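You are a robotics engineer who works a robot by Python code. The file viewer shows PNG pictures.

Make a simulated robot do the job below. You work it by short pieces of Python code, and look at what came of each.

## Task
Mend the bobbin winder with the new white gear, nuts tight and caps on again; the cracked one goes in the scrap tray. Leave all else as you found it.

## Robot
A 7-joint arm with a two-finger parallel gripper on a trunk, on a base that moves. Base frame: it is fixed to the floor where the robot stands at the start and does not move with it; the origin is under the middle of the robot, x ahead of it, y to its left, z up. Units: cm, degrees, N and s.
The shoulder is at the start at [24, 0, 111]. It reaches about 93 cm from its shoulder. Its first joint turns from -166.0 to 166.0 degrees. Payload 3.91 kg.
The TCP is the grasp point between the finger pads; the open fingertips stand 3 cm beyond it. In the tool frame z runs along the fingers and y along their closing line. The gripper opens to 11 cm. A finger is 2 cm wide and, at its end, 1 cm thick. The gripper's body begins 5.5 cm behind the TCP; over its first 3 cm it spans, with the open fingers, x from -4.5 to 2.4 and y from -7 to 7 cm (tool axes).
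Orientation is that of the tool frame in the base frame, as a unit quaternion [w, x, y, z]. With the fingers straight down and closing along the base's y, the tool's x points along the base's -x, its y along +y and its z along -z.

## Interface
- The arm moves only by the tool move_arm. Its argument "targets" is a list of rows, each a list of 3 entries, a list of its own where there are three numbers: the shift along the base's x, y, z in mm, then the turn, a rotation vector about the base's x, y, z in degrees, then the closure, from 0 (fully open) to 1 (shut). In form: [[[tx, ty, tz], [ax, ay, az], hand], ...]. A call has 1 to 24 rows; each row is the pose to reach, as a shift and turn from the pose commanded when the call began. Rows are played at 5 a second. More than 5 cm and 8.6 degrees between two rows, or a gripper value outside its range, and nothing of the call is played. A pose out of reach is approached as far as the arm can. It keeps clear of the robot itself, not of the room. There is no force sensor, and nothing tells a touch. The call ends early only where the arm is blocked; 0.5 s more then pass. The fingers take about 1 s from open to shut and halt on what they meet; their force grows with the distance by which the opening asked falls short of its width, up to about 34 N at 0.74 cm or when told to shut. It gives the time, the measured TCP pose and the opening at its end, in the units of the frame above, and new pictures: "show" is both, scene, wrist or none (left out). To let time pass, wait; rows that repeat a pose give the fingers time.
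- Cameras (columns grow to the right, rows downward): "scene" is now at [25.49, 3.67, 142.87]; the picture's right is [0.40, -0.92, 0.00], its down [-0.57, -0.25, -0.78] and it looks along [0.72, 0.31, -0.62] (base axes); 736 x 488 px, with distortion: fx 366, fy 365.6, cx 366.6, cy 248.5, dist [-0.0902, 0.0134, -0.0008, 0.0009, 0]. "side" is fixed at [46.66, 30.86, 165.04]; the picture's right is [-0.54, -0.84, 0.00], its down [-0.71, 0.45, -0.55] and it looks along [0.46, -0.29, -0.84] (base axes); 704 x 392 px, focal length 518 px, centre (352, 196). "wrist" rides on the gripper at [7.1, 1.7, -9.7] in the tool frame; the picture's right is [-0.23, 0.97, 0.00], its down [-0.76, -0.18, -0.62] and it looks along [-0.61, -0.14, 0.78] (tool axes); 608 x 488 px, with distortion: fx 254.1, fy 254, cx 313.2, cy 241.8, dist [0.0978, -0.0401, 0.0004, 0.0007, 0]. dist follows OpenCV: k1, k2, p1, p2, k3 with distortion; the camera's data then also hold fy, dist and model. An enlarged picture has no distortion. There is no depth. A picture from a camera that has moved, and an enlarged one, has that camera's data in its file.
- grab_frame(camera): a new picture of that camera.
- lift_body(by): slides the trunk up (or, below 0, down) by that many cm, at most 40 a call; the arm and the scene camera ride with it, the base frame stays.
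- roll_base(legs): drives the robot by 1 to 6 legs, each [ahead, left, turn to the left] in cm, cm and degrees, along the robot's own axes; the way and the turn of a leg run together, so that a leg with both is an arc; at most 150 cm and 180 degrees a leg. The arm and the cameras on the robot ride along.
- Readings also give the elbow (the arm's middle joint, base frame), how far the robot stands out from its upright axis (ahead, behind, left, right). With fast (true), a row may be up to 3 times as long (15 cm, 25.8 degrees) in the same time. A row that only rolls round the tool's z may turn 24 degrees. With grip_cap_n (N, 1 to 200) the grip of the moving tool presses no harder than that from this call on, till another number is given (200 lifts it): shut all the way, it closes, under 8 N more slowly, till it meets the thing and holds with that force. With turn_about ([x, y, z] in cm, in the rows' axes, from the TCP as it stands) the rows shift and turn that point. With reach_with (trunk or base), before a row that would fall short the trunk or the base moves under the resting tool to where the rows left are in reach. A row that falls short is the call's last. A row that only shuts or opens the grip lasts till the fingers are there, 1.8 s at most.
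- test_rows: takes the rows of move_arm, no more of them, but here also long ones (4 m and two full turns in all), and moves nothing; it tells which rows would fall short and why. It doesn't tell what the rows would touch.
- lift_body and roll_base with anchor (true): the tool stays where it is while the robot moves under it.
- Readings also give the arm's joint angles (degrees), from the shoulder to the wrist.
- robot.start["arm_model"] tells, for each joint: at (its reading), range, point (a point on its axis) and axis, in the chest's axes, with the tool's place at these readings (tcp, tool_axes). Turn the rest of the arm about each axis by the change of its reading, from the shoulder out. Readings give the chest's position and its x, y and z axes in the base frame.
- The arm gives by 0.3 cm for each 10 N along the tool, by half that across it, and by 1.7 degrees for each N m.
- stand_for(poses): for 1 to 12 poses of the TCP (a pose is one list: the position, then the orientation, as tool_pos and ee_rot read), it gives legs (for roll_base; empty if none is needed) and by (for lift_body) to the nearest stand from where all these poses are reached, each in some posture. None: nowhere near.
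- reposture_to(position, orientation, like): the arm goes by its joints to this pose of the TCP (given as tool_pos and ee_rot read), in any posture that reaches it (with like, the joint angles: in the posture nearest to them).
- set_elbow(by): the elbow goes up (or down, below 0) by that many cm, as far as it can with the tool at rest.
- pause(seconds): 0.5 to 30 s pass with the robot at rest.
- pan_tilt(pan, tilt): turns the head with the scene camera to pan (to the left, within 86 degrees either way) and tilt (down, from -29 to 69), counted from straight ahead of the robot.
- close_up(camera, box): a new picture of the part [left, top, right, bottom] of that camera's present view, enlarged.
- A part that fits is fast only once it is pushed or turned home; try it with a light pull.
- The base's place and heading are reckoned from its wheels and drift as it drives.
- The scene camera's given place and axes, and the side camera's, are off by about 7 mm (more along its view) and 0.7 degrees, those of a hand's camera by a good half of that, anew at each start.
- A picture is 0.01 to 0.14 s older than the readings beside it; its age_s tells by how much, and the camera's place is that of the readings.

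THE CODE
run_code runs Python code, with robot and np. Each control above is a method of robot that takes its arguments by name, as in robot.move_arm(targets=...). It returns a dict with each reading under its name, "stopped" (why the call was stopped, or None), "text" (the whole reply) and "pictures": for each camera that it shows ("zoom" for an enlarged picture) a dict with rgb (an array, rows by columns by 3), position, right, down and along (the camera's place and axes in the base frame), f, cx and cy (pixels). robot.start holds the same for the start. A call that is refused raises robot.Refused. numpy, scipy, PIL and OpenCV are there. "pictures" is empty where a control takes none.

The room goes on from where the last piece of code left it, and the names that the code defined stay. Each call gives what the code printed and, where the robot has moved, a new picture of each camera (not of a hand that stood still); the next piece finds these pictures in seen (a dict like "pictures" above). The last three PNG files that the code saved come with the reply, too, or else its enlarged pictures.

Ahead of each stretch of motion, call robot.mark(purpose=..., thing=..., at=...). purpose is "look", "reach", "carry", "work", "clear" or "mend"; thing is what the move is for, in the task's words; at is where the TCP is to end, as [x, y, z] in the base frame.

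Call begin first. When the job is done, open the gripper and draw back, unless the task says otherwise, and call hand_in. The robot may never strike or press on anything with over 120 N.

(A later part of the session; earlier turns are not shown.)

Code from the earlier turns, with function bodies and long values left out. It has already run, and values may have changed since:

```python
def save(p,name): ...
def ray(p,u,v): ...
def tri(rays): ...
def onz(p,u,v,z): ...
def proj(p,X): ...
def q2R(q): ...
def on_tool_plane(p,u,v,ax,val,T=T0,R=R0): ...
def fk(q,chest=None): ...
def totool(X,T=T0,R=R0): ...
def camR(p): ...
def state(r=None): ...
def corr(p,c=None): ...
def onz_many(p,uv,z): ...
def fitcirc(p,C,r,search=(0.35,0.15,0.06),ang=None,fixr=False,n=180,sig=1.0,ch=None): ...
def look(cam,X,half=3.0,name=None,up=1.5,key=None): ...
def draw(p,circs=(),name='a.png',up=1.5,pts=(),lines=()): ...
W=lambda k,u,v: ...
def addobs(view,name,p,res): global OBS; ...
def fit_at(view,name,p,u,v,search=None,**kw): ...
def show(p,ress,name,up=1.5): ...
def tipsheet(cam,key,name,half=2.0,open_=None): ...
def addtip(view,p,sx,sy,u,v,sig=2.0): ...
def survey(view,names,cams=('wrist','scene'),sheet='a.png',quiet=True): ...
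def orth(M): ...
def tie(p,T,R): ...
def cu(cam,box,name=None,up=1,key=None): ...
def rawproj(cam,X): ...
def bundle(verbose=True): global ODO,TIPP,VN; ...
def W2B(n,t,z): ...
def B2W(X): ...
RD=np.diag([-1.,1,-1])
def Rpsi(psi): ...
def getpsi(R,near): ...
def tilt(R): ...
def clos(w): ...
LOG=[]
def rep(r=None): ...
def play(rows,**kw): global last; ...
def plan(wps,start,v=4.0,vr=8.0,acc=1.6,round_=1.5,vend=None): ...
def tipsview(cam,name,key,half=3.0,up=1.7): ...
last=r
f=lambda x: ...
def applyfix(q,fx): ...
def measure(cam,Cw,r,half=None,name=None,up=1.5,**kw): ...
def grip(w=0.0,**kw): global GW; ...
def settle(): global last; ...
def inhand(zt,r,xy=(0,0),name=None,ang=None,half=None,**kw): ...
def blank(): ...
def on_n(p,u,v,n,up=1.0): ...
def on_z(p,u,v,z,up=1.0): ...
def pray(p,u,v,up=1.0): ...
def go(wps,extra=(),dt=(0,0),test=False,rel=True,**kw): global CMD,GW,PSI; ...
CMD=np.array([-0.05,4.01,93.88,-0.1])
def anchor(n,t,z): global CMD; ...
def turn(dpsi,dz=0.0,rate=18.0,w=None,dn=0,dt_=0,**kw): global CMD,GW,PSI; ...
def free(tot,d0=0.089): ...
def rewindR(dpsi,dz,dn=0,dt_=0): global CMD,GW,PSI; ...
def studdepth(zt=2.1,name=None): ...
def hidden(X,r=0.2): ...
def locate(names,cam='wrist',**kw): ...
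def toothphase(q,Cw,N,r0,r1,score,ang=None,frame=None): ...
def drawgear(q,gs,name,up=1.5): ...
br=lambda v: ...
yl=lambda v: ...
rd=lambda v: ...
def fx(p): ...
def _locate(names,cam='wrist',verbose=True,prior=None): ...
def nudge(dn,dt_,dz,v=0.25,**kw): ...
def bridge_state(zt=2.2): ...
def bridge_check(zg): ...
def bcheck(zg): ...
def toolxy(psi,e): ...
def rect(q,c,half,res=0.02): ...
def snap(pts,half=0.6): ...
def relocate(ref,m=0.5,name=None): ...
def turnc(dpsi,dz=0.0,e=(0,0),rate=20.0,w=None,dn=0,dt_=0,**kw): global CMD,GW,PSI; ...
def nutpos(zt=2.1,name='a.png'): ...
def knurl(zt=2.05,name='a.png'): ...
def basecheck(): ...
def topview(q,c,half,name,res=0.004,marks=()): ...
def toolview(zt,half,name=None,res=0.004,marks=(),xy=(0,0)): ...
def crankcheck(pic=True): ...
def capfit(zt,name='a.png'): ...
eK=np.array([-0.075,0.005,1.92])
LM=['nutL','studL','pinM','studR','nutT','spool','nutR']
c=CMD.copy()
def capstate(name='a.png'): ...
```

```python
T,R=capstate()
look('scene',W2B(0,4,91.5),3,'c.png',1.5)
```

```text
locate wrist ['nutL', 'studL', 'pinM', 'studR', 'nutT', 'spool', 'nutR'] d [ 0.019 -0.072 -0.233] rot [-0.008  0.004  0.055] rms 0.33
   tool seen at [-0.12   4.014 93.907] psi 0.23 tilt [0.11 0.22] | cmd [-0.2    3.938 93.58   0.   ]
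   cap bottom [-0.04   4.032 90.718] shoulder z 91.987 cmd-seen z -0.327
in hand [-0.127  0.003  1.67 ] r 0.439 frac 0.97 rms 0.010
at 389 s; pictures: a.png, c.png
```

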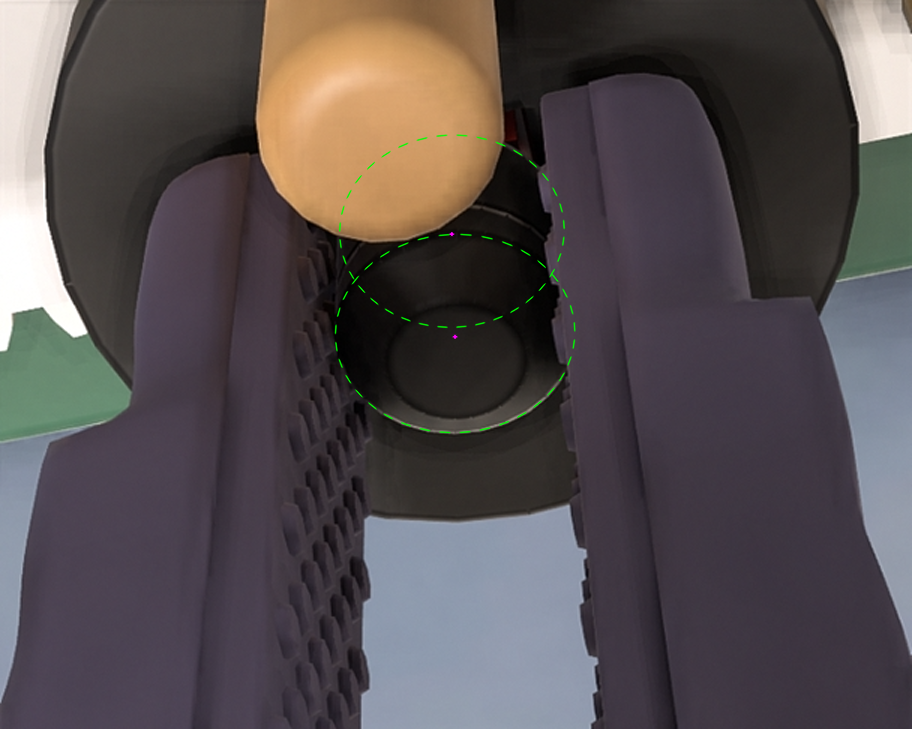

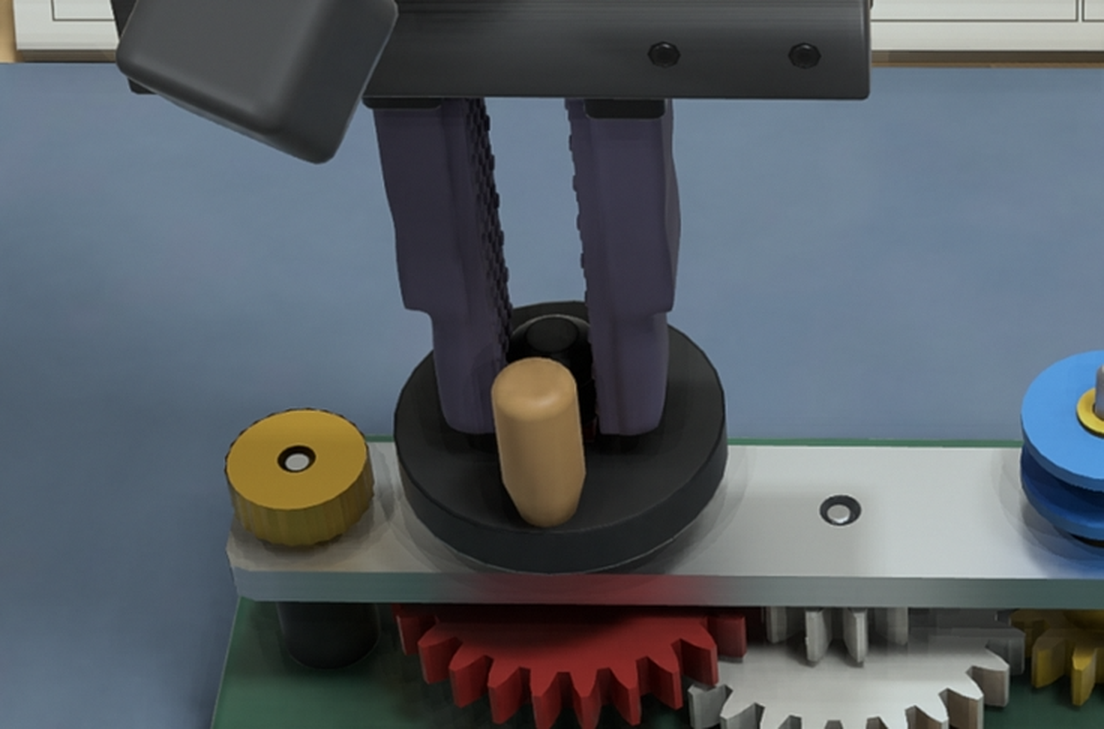

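```python
nudge(0,0,-0.28,v=0.2)
```

```text
2 rows; t=389.5 W [-0.139  4.087 94.14 ] psi 0.26 tilt [0.37 0.18] w 1.5 j [-67.9, 103.6, 76.1, 115.1, 72.0, 96.4, 130.6] trunk -51.5
at 390 s; pictures: scene, wrist, side
```

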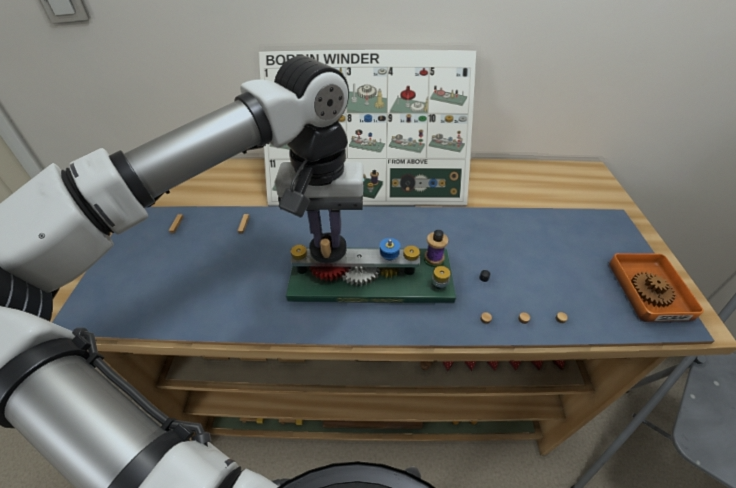

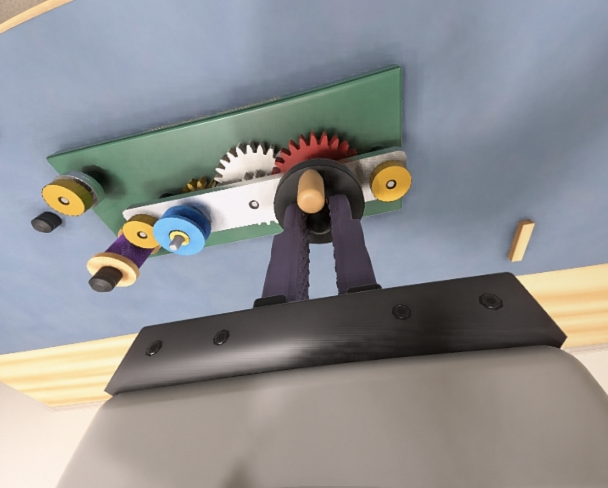

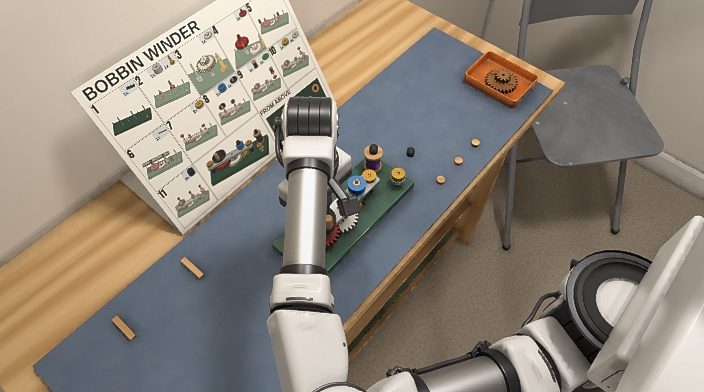

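```python
T,R=capstate()
for i,(rows,l) in enumerate(LOG[:14]): print(i,len(rows),np.round(rows[-1][0],1),round(rows[-1][2],2),l['tool_pos'],l['grip_width'])
```

```text
drop pinM 7.4
locate wrist ['nutL', 'studL', 'studR', 'nutT', 'spool', 'nutR'] d [ 0.01  -0.072 -0.232] rot [-0.003  0.006  0.044] rms 0.20
   tool seen at [-0.13   4.015 93.908] psi 0.21 tilt [0.28 0.21] | cmd [-0.2    3.938 93.3    0.   ]
   cap bottom [-0.039  4.032 90.718] shoulder z 91.988 cmd-seen z -0.608
in hand [-0.13   0.003  1.67 ] r 0.440 frac 0.97 rms 0.009
0 7 [-26.1 134.7 -22.2] 0.71 [89.33, 2.17, 96.33] 3.21
1 3 [ -0.6  -0.3 -24.9] 0.77 [89.36, 2.2, 93.93] 2.53
2 1 [0. 0. 0.] 1.0 [89.37, 2.18, 93.95] 1.49
3 6 [ 0.  0. 25.] 1.0 [89.35, 2.32, 96.5] 1.49
4 13 [  46.5 -157.6 -103.7] 1.0 [93.86, -13.5, 86.03] 1.49
5 1 [0. 0. 0.] 0.76 [93.85, -13.51, 86.04] 2.6
6 17 [-46.7 157.4  96.1] 0.6 [89.14, 2.35, 95.67] 4.41
7 4 [  0.9  -0.4 -35.7] 0.64 [89.31, 2.23, 92.09] 3.98
8 1 [0. 0. 0.] 1.0 [89.31, 2.23, 92.09] 3.14
9 17 [  96.2 -184.3  -60.6] 1.0 [99.07, -16.28, 85.94] 3.14
10 1 [0. 0. 0.] 0.62 [99.07, -16.28, 85.95] 4.19
11 18 [-123.9  276.2  105.8] 0.75 [86.67, 11.5, 96.63] 2.8
12 3 [ -0.7  -0.  -26.7] 0.78 [86.51, 11.39, 94.04] 2.4
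13 1 [0. 0. 0.] 1.0 [86.5, 11.39, 94.04] 1.51
at 390 s; pictures: a.png
```

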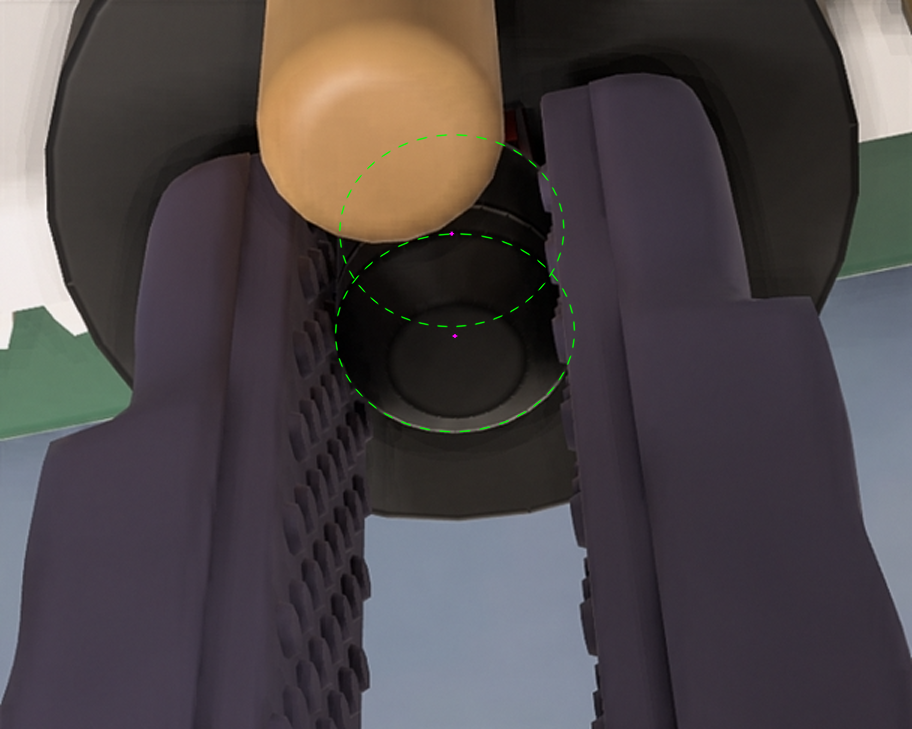

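```python
nudge(0.02,0.01,0.72,v=0.4)
c=CMD.copy()
go([],extra=[[c[0],c[1],c[2]+d,0,0] for d in (0,0.0,0.12,0.3,0.5,0.55)],grip_cap_n=1.5)
```

```text
3 rows; t=390.3 W [-0.13   4.084 94.14 ] psi 0.26 tilt [-0.08  0.24] w 1.5 j [-67.9, 103.7, 76.0, 115.1, 71.8, 96.6, 130.7] trunk -51.5 
6 rows; t=391.8 W [-0.135  4.137 94.5  ] psi 0.26 tilt [-0.08  0.24] w 1.59 j [-67.9, 104.0, 75.6, 114.7, 71.3, 97.0, 130.8] trunk -51.5
at 392 s; pictures: scene, wrist, side
```

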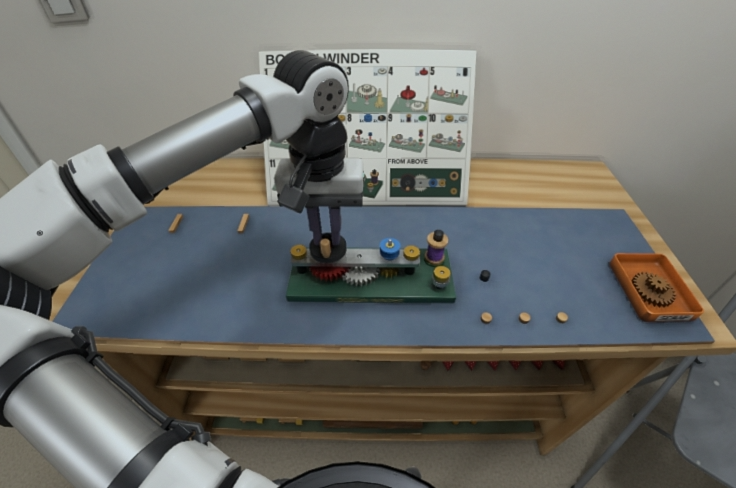

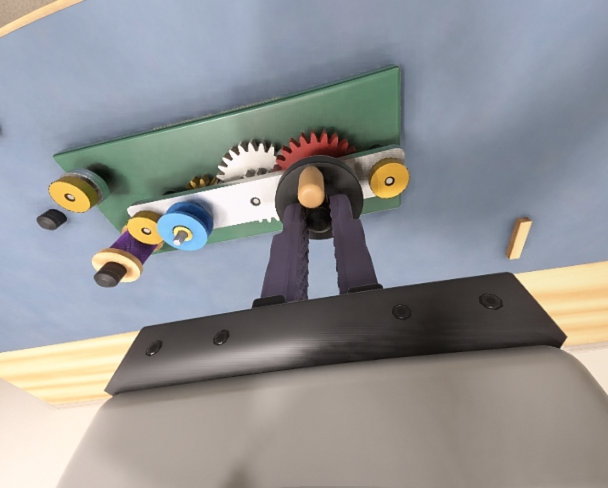

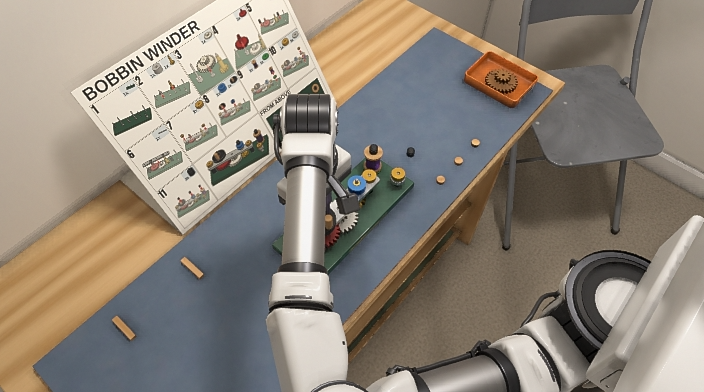

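```python
T,R=_locate(LM,'wrist')
m=measure('wrist',(-0.04,4.03,92.21),0.44,search=(0.15,0.05,0.03),half=1.5,name='a.png')
look('scene',W2B(0,4,91.5),3,'c.png',1.5)
```

```text
locate wrist ['nutL', 'studL', 'pinM', 'studR', 'nutT', 'spool', 'nutR'] d [ 0.014 -0.137 -0.076] rot [-0.03   0.001  0.04 ] rms 0.36
   tool seen at [-0.121  4.    94.424] psi 0.21 tilt [-0.07  0.2 ] | cmd [-0.18   3.948 94.57   0.   ]
wrist circle [ 0.255  3.961 92.21 ] r 0.454 frac 0.93 rms 0.010 in tool [-0.379 -0.048  2.213]
at 392 s; pictures: a.png, c.png
```

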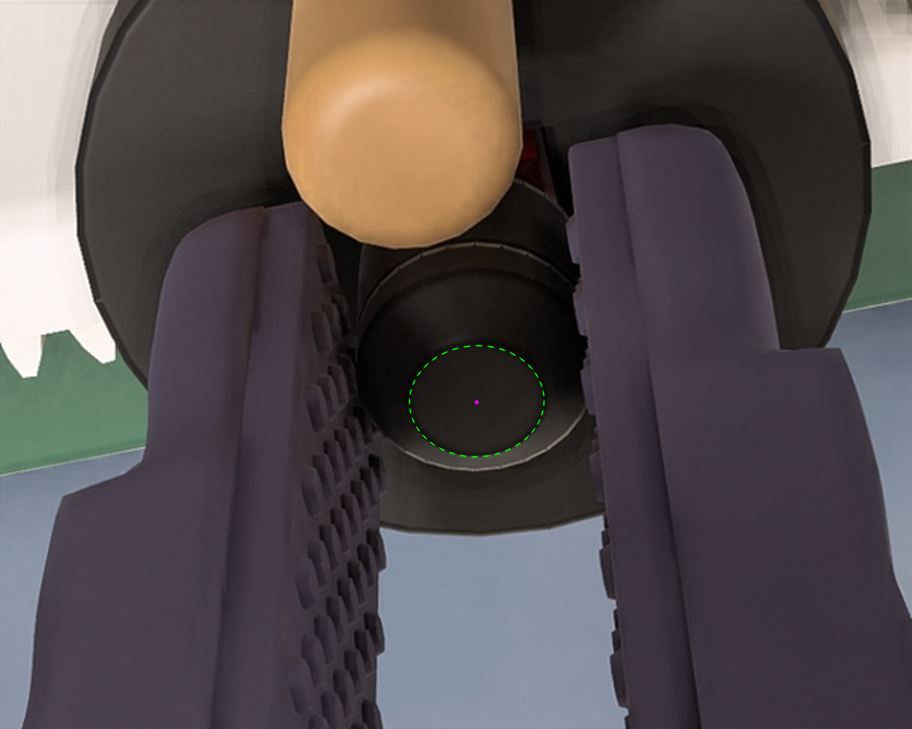

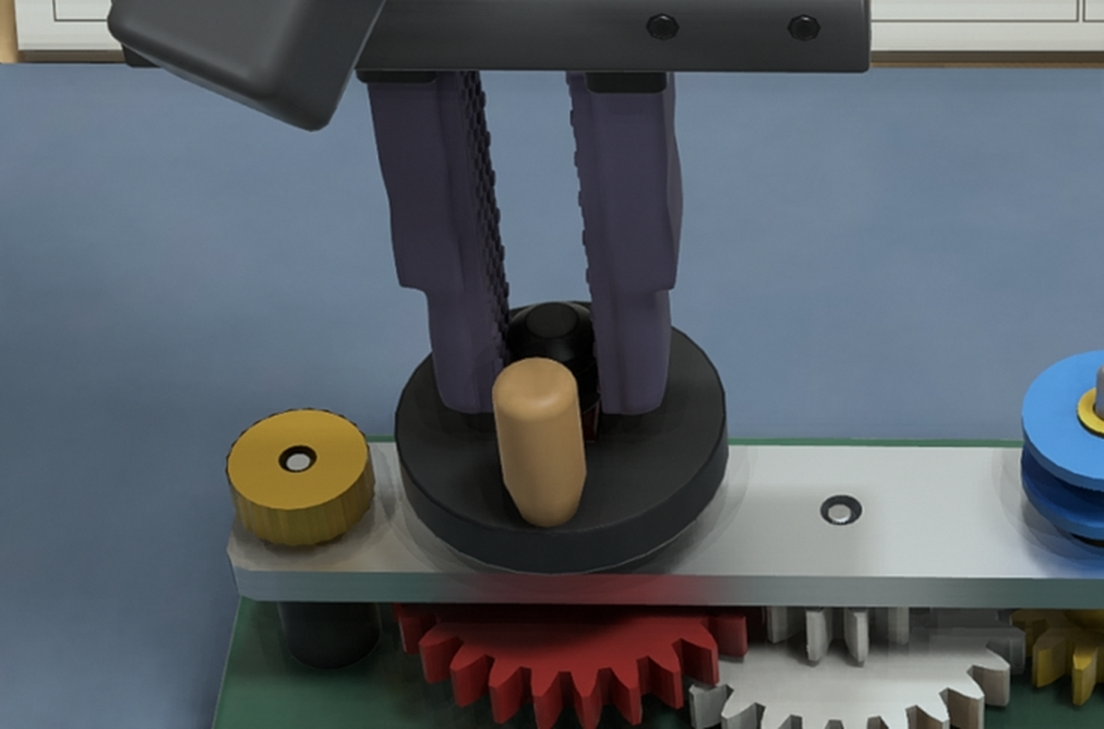

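```python
robot.mark(purpose='mend',thing='crank cap',at=[float(x) for x in W2B(-0.1,4.0,94.0)])
grip(0,grip_cap_n=200)
def capz():
    T,R=_locate(LM,'wrist',verbose=False)
    h=inhand(1.8,0.44,search=(0.2,0.05,0.03),half=1.5,xy=(-0.13,0))
    c=np.array([7.1,1.7,-9.7]); d=h['tool']-c; e=c+d*(-0.129-c[0])/d[0]
    print('cmd z %.3f seen z %.3f diff %.3f | cap top in tool %.3f -> z %.3f (home 92.238)'%(CMD[2],T[2],CMD[2]-T[2],e[2],T[2]-e[2]),B2W(T)); return T,e
T,e=capz()
nudge(0,0,-0.2,v=0.2); blank()
```

```text
t=392.3 W [-0.136  4.169 94.46 ] psi 0.26 tilt [-0.08  0.24] w 1.5 j [-67.9, 103.9, 75.6, 114.8, 71.3, 96.9, 130.8] trunk -51.5 
in hand [-0.131 -0.076  1.8  ] r 0.515 frac 0.77 rms 0.012
cmd z 94.570 seen z 94.326 diff 0.244 | cap top in tool 1.797 -> z 92.529 (home 92.238) [-0.107  4.    94.326]
2 rows; t=392.9 W [-0.126  3.957 94.25 ] psi 0.26 tilt [-0.08  0.24] w 1.5 j [-67.9, 103.8, 75.7, 114.8, 71.4, 96.9, 130.7] trunk -51.5
at 393 s; pictures: scene, wrist, side, z.png
```

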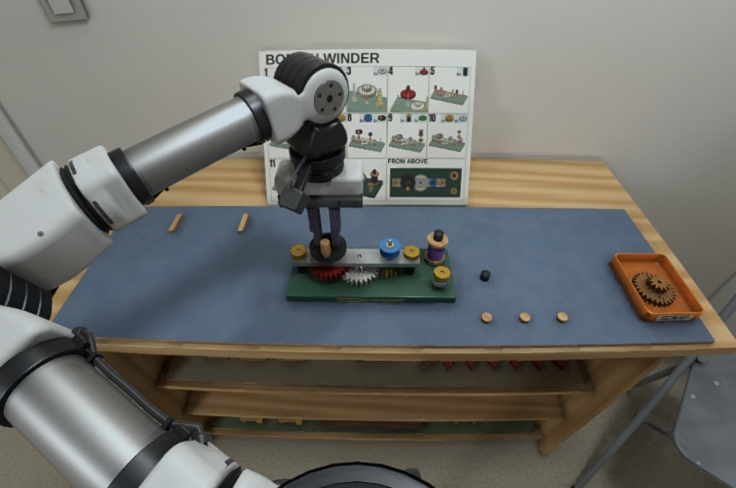

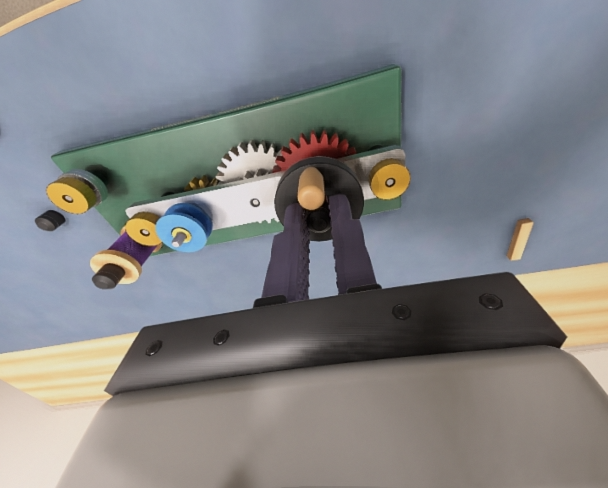

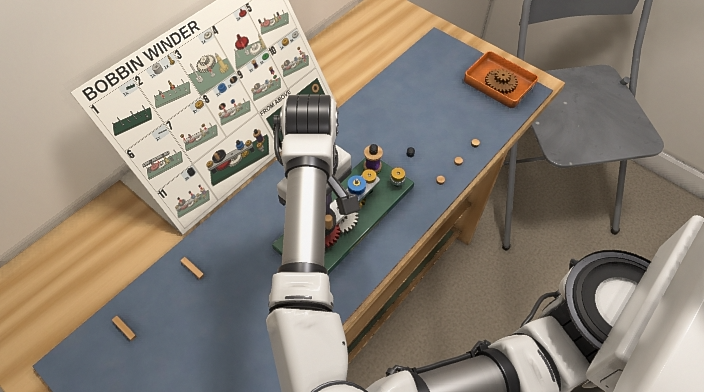

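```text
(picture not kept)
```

```python
T,e=capz()
nudge(0,0,-0.2,v=0.2); blank()
```

```text
in hand [-0.132 -0.073  1.8  ] r 0.515 frac 0.77 rms 0.012
cmd z 94.370 seen z 94.219 diff 0.151 | cap top in tool 1.795 -> z 92.424 (home 92.238) [-0.114  3.995 94.219]
2 rows; t=393.5 W [-0.128  3.948 94.22 ] psi 0.26 tilt [-0.08  0.24] w 1.5 j [-67.9, 103.8, 75.8, 114.9, 71.5, 96.8, 130.7] trunk -51.5
at 394 s; pictures: scene, wrist, side, z.png
```

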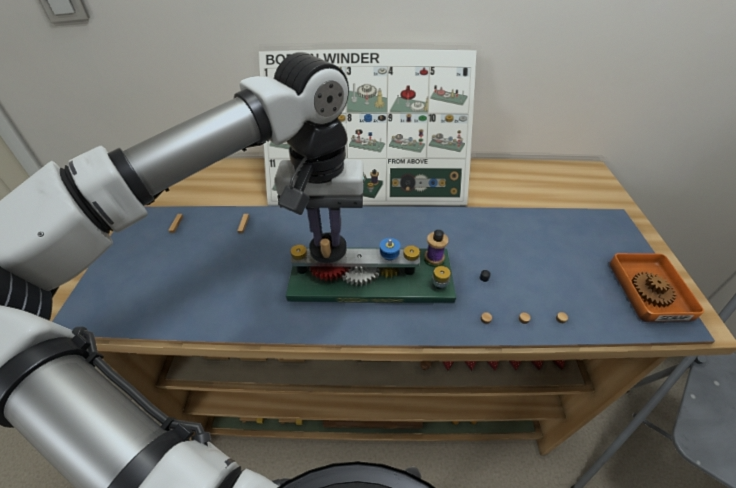

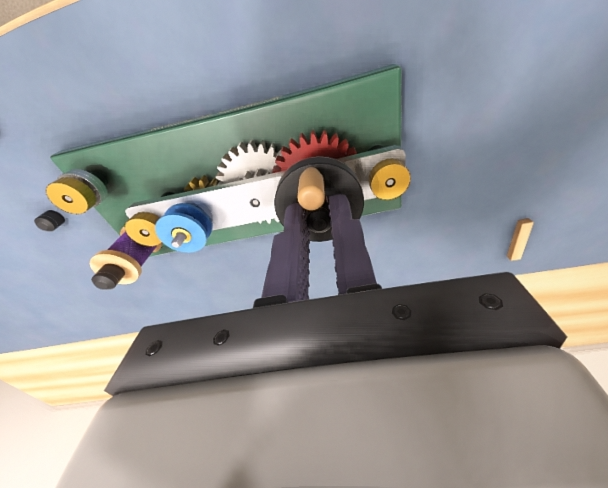

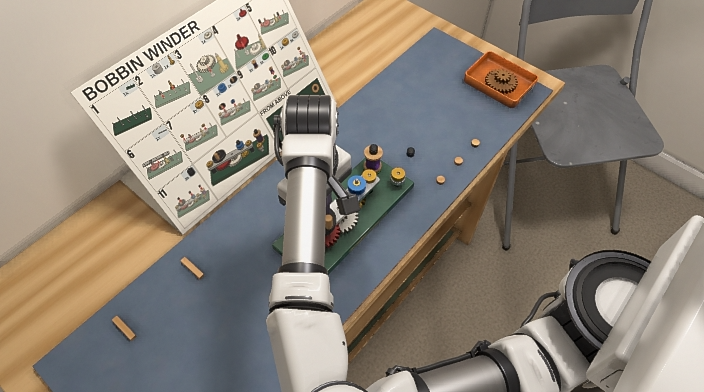

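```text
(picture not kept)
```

```python
T,e=capz(); blank()
```

```text
in hand [-0.134 -0.072  1.8  ] r 0.513 frac 0.76 rms 0.012
cmd z 94.170 seen z 94.193 diff -0.023 | cap top in tool 1.792 -> z 92.401 (home 92.238) [-0.116  3.994 94.193]
at 394 s; pictures: z.png
```

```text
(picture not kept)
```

```python
nudge(0,0,-0.2,v=0.2); blank()
```

```text
2 rows; t=394.0 W [-0.138  3.951 94.21 ] psi 0.26 tilt [0.03 0.23] w 1.5 j [-67.9, 103.7, 75.8, 114.9, 71.6, 96.8, 130.7] trunk -51.5
at 394 s; pictures: scene, wrist, side, z.png
```

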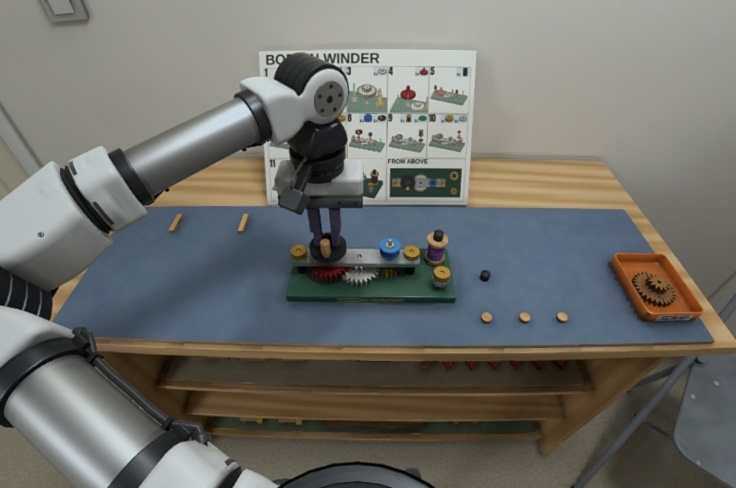

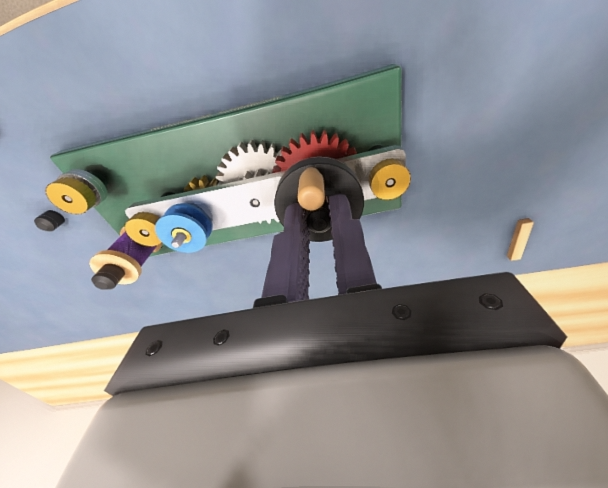

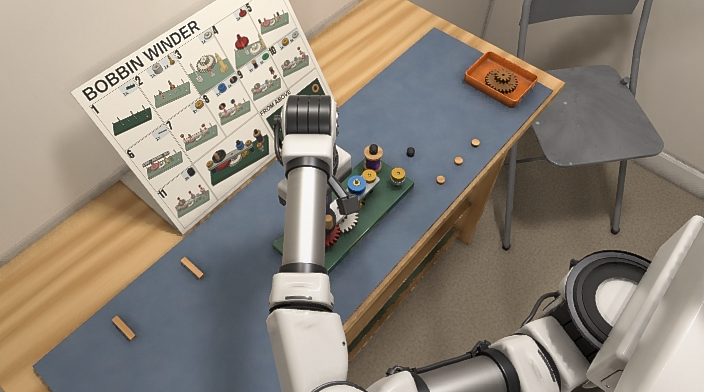

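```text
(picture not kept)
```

```python
T,e=capz()
h=inhand(2.03,0.785,xy=(-0.075,0.0),search=(0.06,0.04,0.03),half=1.5,name='a.png',fixr=True)
```

```text
in hand [-0.126 -0.079  1.8  ] r 0.518 frac 0.71 rms 0.012
cmd z 93.970 seen z 94.175 diff -0.205 | cap top in tool 1.805 -> z 92.369 (home 92.238) [-0.121  3.996 94.175]
in hand [-0.043 -0.015  2.03 ] r 0.778 frac 0.81 rms 0.013
at 394 s; pictures: a.png
```

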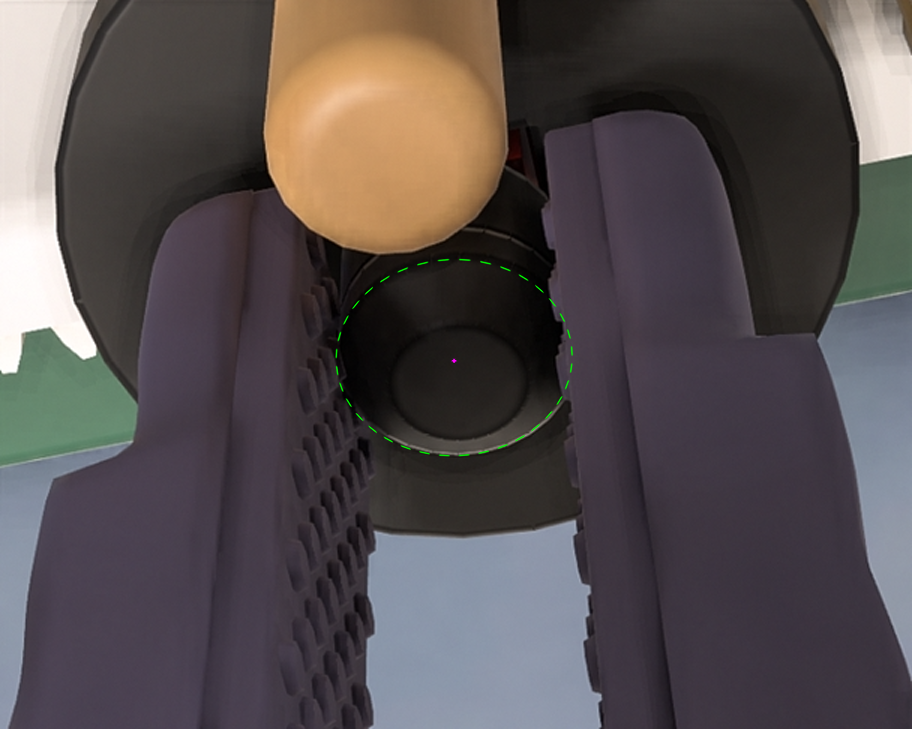

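```python
nudge(0,0,-0.45,v=0.2); blank()
```

```text
3 rows; t=394.9 W [-0.07   4.003 94.24 ] psi 0.26 tilt [0.28 0.31] w 1.5 j [-67.8, 103.7, 75.9, 115.0, 71.9, 96.7, 130.6] trunk -51.5
at 395 s; pictures: scene, wrist, side, z.png
```

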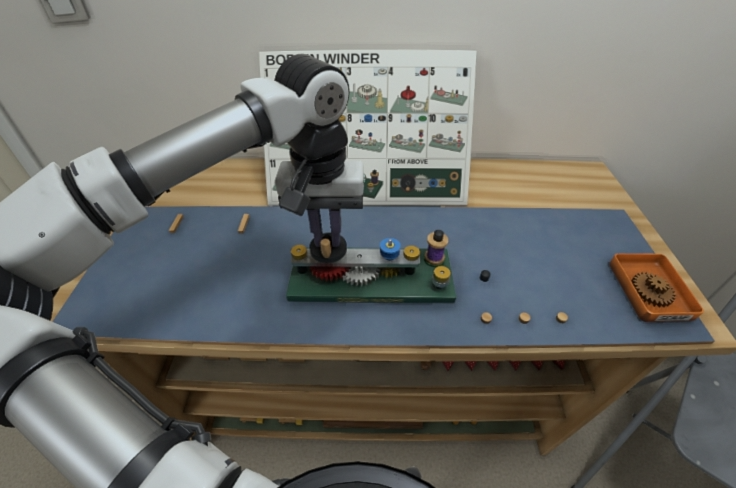

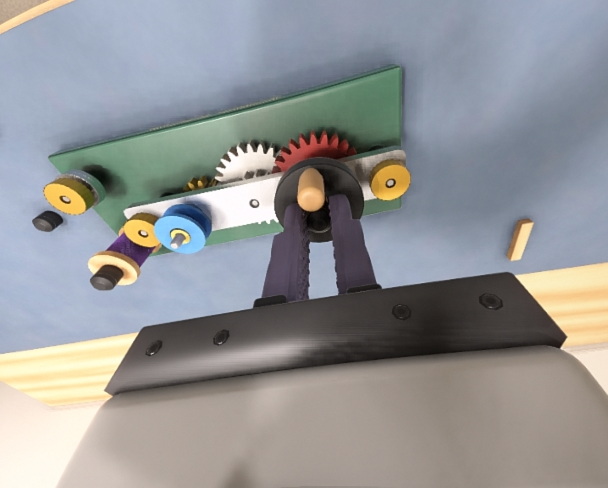

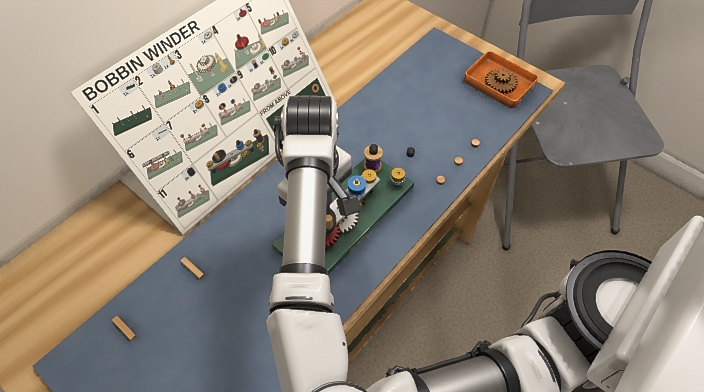

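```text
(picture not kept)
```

```python
T,e=capz()
h=inhand(2.05,0.785,xy=(-0.06,0.0),search=(0.06,0.04,0.03),half=1.5,name='a.png',fixr=True)
locate(['nutT','d1','d2','d3','spool','nutR','nutL'],'scene')
look('scene',W2B(0,4,91.5),3,'c.png',1.5)
```

```text
in hand [-0.122 -0.08   1.8  ] r 0.516 frac 0.68 rms 0.012
cmd z 93.520 seen z 94.077 diff -0.557 | cap top in tool 1.811 -> z 92.266 (home 92.238) [-0.124  4.001 94.077]
in hand [-0.035  0.007  2.05 ] r 0.804 frac 0.84 rms 0.010
locate scene ['nutT', 'd1', 'd2', 'd3', 'spool', 'nutR', 'nutL'] d [-0.041  0.027  0.045] rot [-0.012 -0.    -0.023] rms 0.42
at 395 s; pictures: a.png, c.png
```

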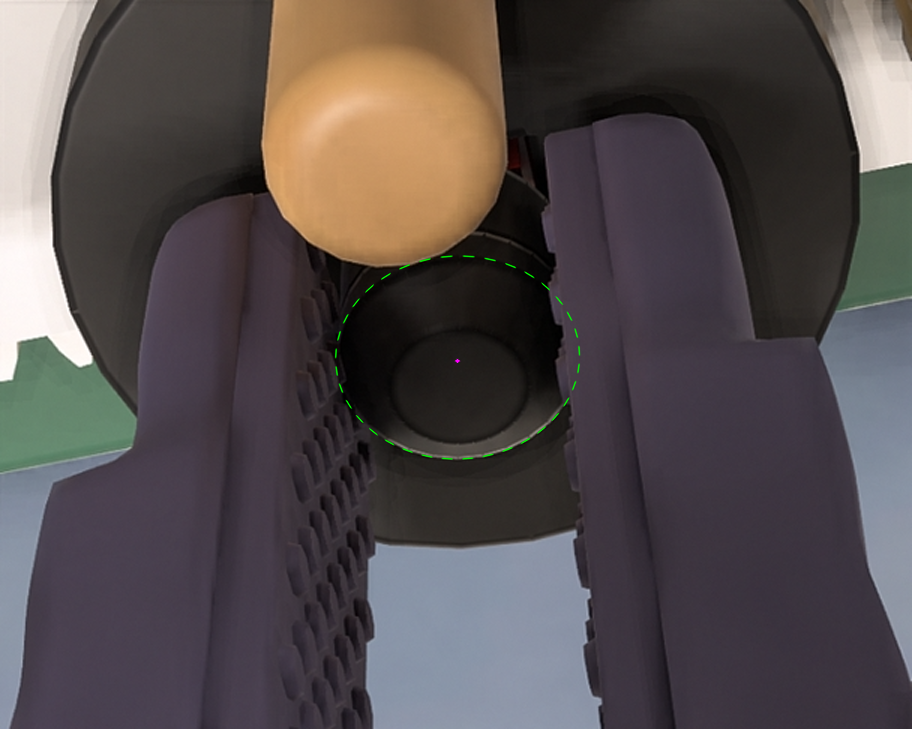

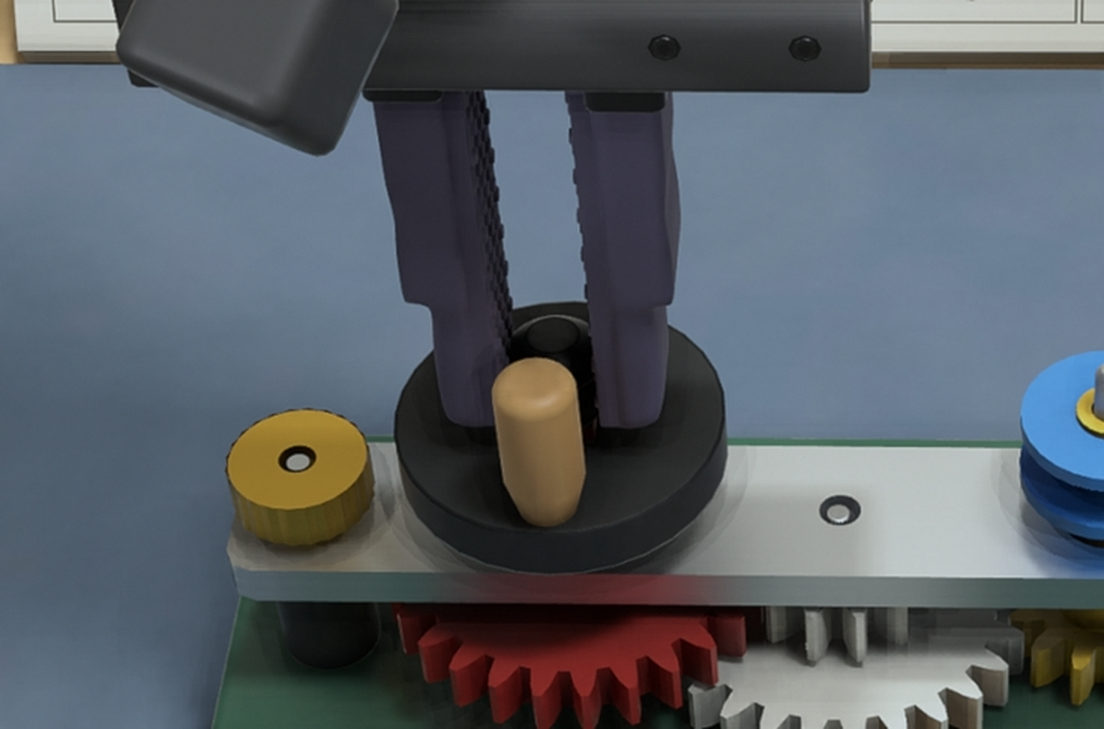

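```python
robot.mark(purpose='work',thing='crank cap',at=[float(x) for x in W2B(-0.1,4.0,94.6)])
nudge(0.03,0.01,0.62,v=0.4)
grip(0,grip_cap_n=1.0); blank()
```

```text
2 rows; t=395.5 W [-0.061  4.001 94.24 ] psi 0.26 tilt [0.05 0.34] w 1.5 j [-67.8, 103.8, 75.8, 114.9, 71.6, 96.8, 130.6] trunk -51.5 
t=396.5 W [-0.063  3.991 94.24 ] psi 0.02 tilt [0.16 0.32] w 1.61 j [-67.8, 103.7, 75.9, 115.0, 71.8, 96.8, 130.8] trunk -51.5
at 397 s; pictures: scene, wrist, side, z.png
```

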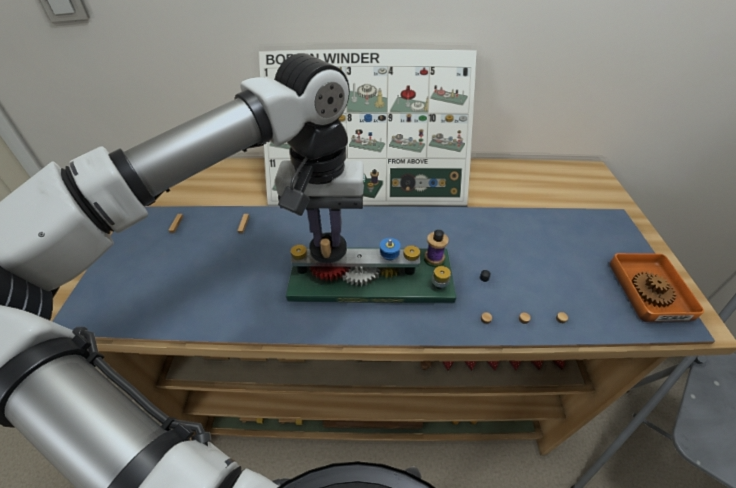

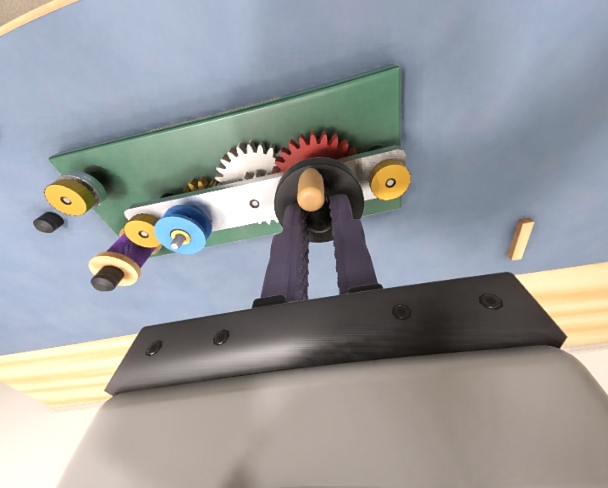

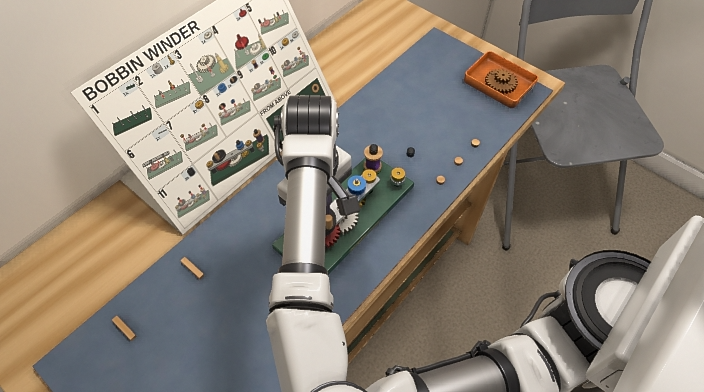

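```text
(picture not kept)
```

```python
r=robot.grab_frame(camera='wrist'); print({k:r[k] for k in r if k in('clock','grip_width','tool_pos')})
T,e=capz(); blank()
```

```text
{}
in hand [-0.119 -0.08   1.8  ] r 0.521 frac 0.72 rms 0.012
cmd z 94.140 seen z 94.070 diff 0.070 | cap top in tool 1.815 -> z 92.254 (home 92.238) [-0.111  4.001 94.07 ]
at 397 s; pictures: z.png
```

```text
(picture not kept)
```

```python
nudge(0,0,0.5,v=0.15); blank()
```

```text
4 rows; t=397.8 W [-0.126  4.062 94.37 ] psi 0.15 tilt [-0.1   0.13] w 1.59 j [-67.8, 103.9, 75.6, 114.7, 71.3, 97.1, 130.8] trunk -51.5
at 398 s; pictures: scene, wrist, side, z.png
```

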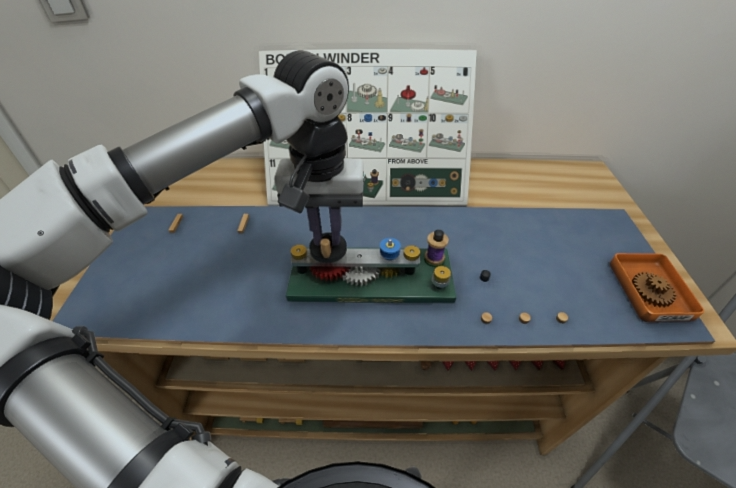

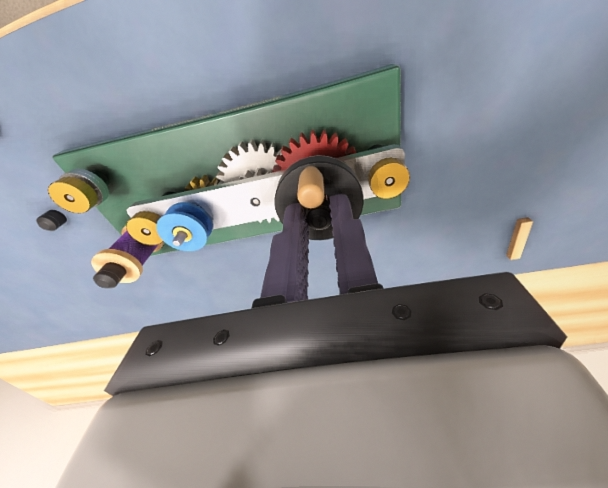

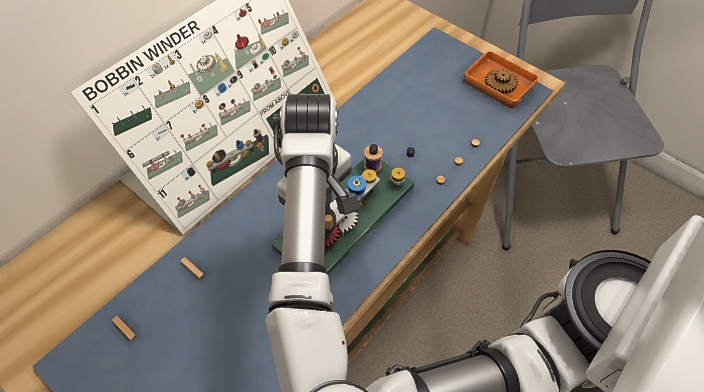

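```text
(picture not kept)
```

```python
T,R=_locate(LM,'wrist')
m=measure('wrist',(0.01,4.0,92.24),0.44,search=(0.15,0.05,0.03),half=1.5,name='a.png')
locate(['nutT','d1','d2','d3','spool','nutR','nutL'],'scene')
look('scene',W2B(0,4,91.5),3,'c.png',1.5)
```

```text
locate wrist ['nutL', 'studL', 'pinM', 'studR', 'nutT', 'spool', 'nutR'] d [ 0.029 -0.046 -0.039] rot [-0.005  0.012  0.029] rms 0.35
   tool seen at [-0.096  4.016 94.331] psi 0.09 tilt [-0.12  0.11] | cmd [-0.15   3.958 94.64   0.   ]
wrist circle [ 0.005  4.025 92.24 ] r 0.440 frac 0.92 rms 0.009 in tool [-0.106  0.005  2.09 ]
locate scene ['nutT', 'd1', 'd2', 'd3', 'spool', 'nutR', 'nutL'] d [-0.05   0.04   0.047] rot [-0.011  0.003 -0.03 ] rms 0.52
at 398 s; pictures: a.png, c.png
```

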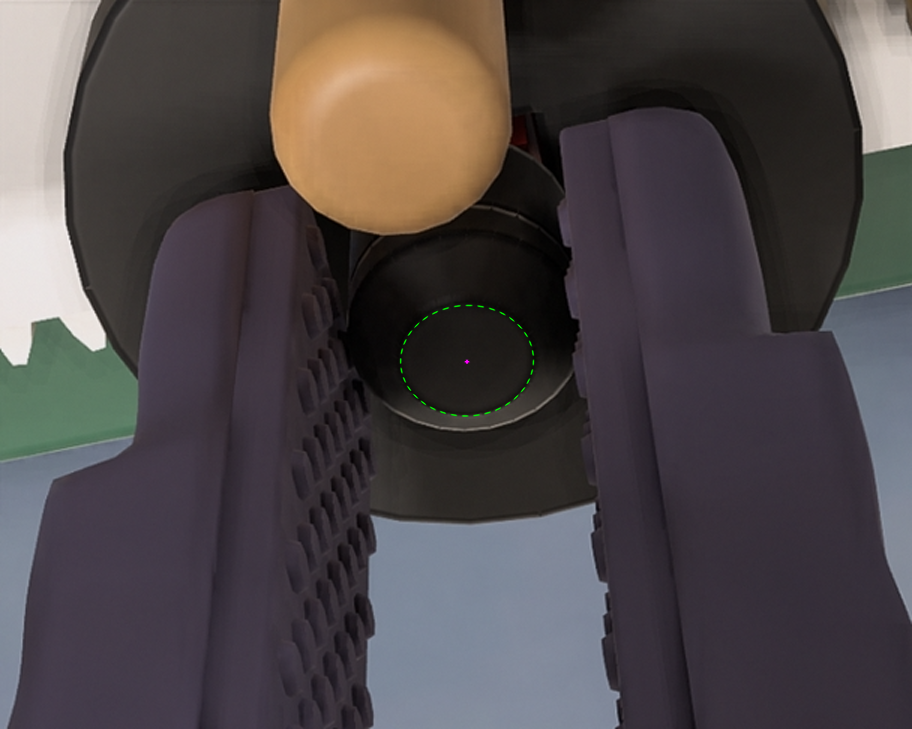

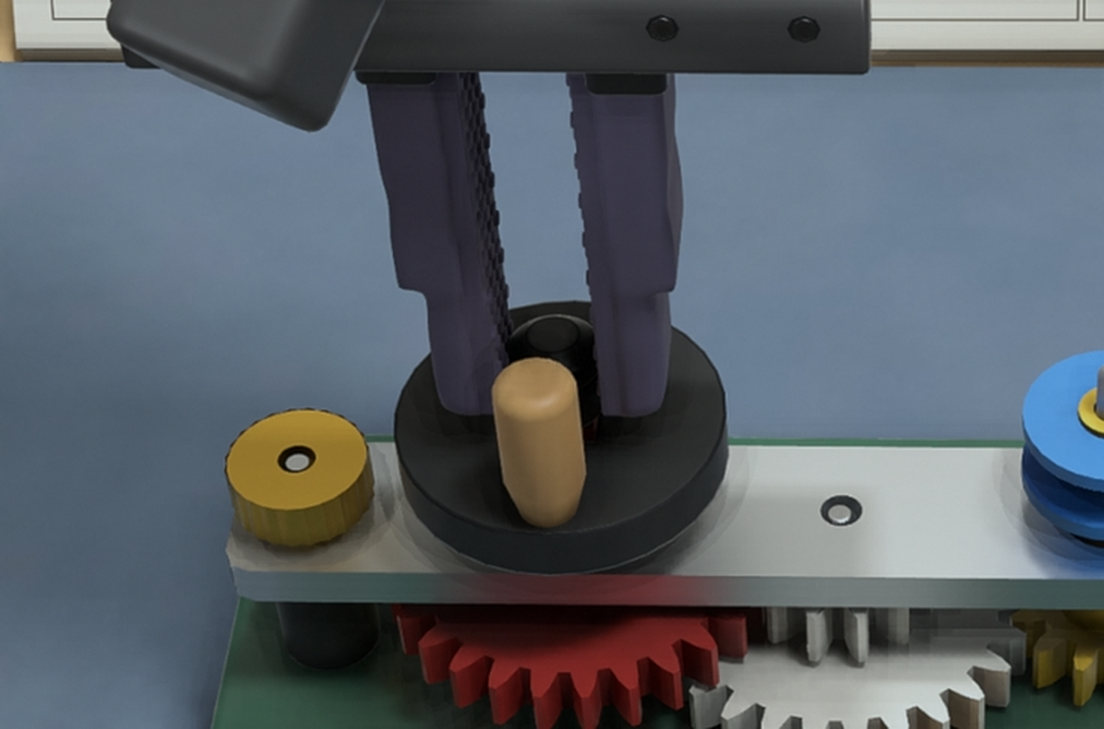

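```python
robot.mark(purpose='clear',thing='crank cap',at=[float(x) for x in W2B(-0.1,3.96,97.0)])
grip(2.7)
assert last['grip_width']>2.3
robot.mark(purpose='reach',thing='bobbin cap',at=[float(x) for x in W2B(-0.18,-21.96,86.0)])
go([(-0.13,3.96,97.2,0,2.7),(-0.22,-21.96,96.4,0,2.7),(-0.22,-21.96,88.0,0,2.7)],v=3.0,round_=1.6,grip_cap_n=200)
```

```text
t=398.6 W [-0.113  3.86  94.67 ] psi 0.15 tilt [-0.19  0.26] w 2.69 j [-67.7, 104.0, 75.5, 114.6, 71.1, 97.2, 130.7] trunk -51.5 
15 rows; t=402.0 W [ -0.153 -21.998  87.96 ] psi 0.15 tilt [-0.1   0.13] w 2.69 j [-30.6, 104.0, 87.0, 110.5, 75.7, 88.1, 100.7] trunk -51.5
at 402 s; pictures: scene, wrist, side
```

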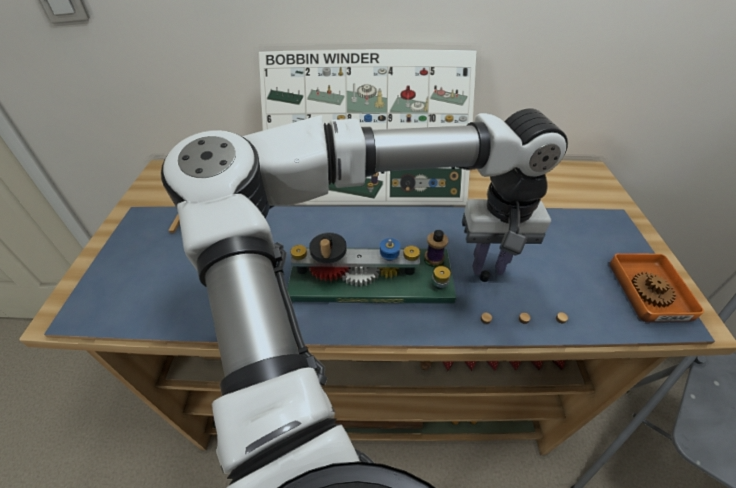

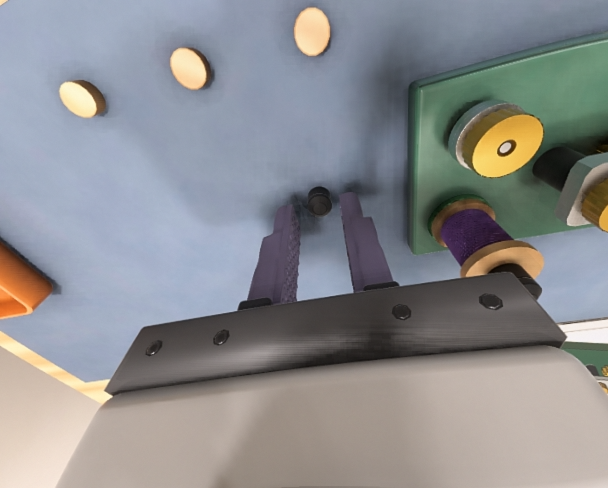

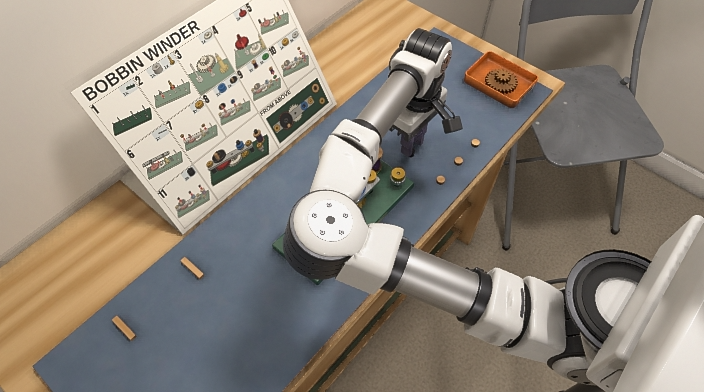

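```python
T,R=locate(['capB_p','nutT','spool','d1','d2','d3','nutR'])
m=measure('wrist',(-0.15,-21.96,84.35),0.44,search=(0.15,0.05,0.03),half=1.5,name='a.png')
```

```text
locate wrist ['capB_p', 'nutT', 'd1', 'd2', 'd3'] d [-0.133 -0.038  0.047] rot [ 0.031  0.023 -0.067] rms 0.40
   tool seen at [ -0.287 -22.036  88.007] psi 0.02 tilt [-0.17  0.17] | cmd [ -0.22 -21.96  88.     0.  ]
wrist circle [ -0.14  -21.982  84.35 ] r 0.447 frac 0.92 rms 0.010 in tool [-0.157  0.043  3.657]
at 402 s; pictures: a.png
```

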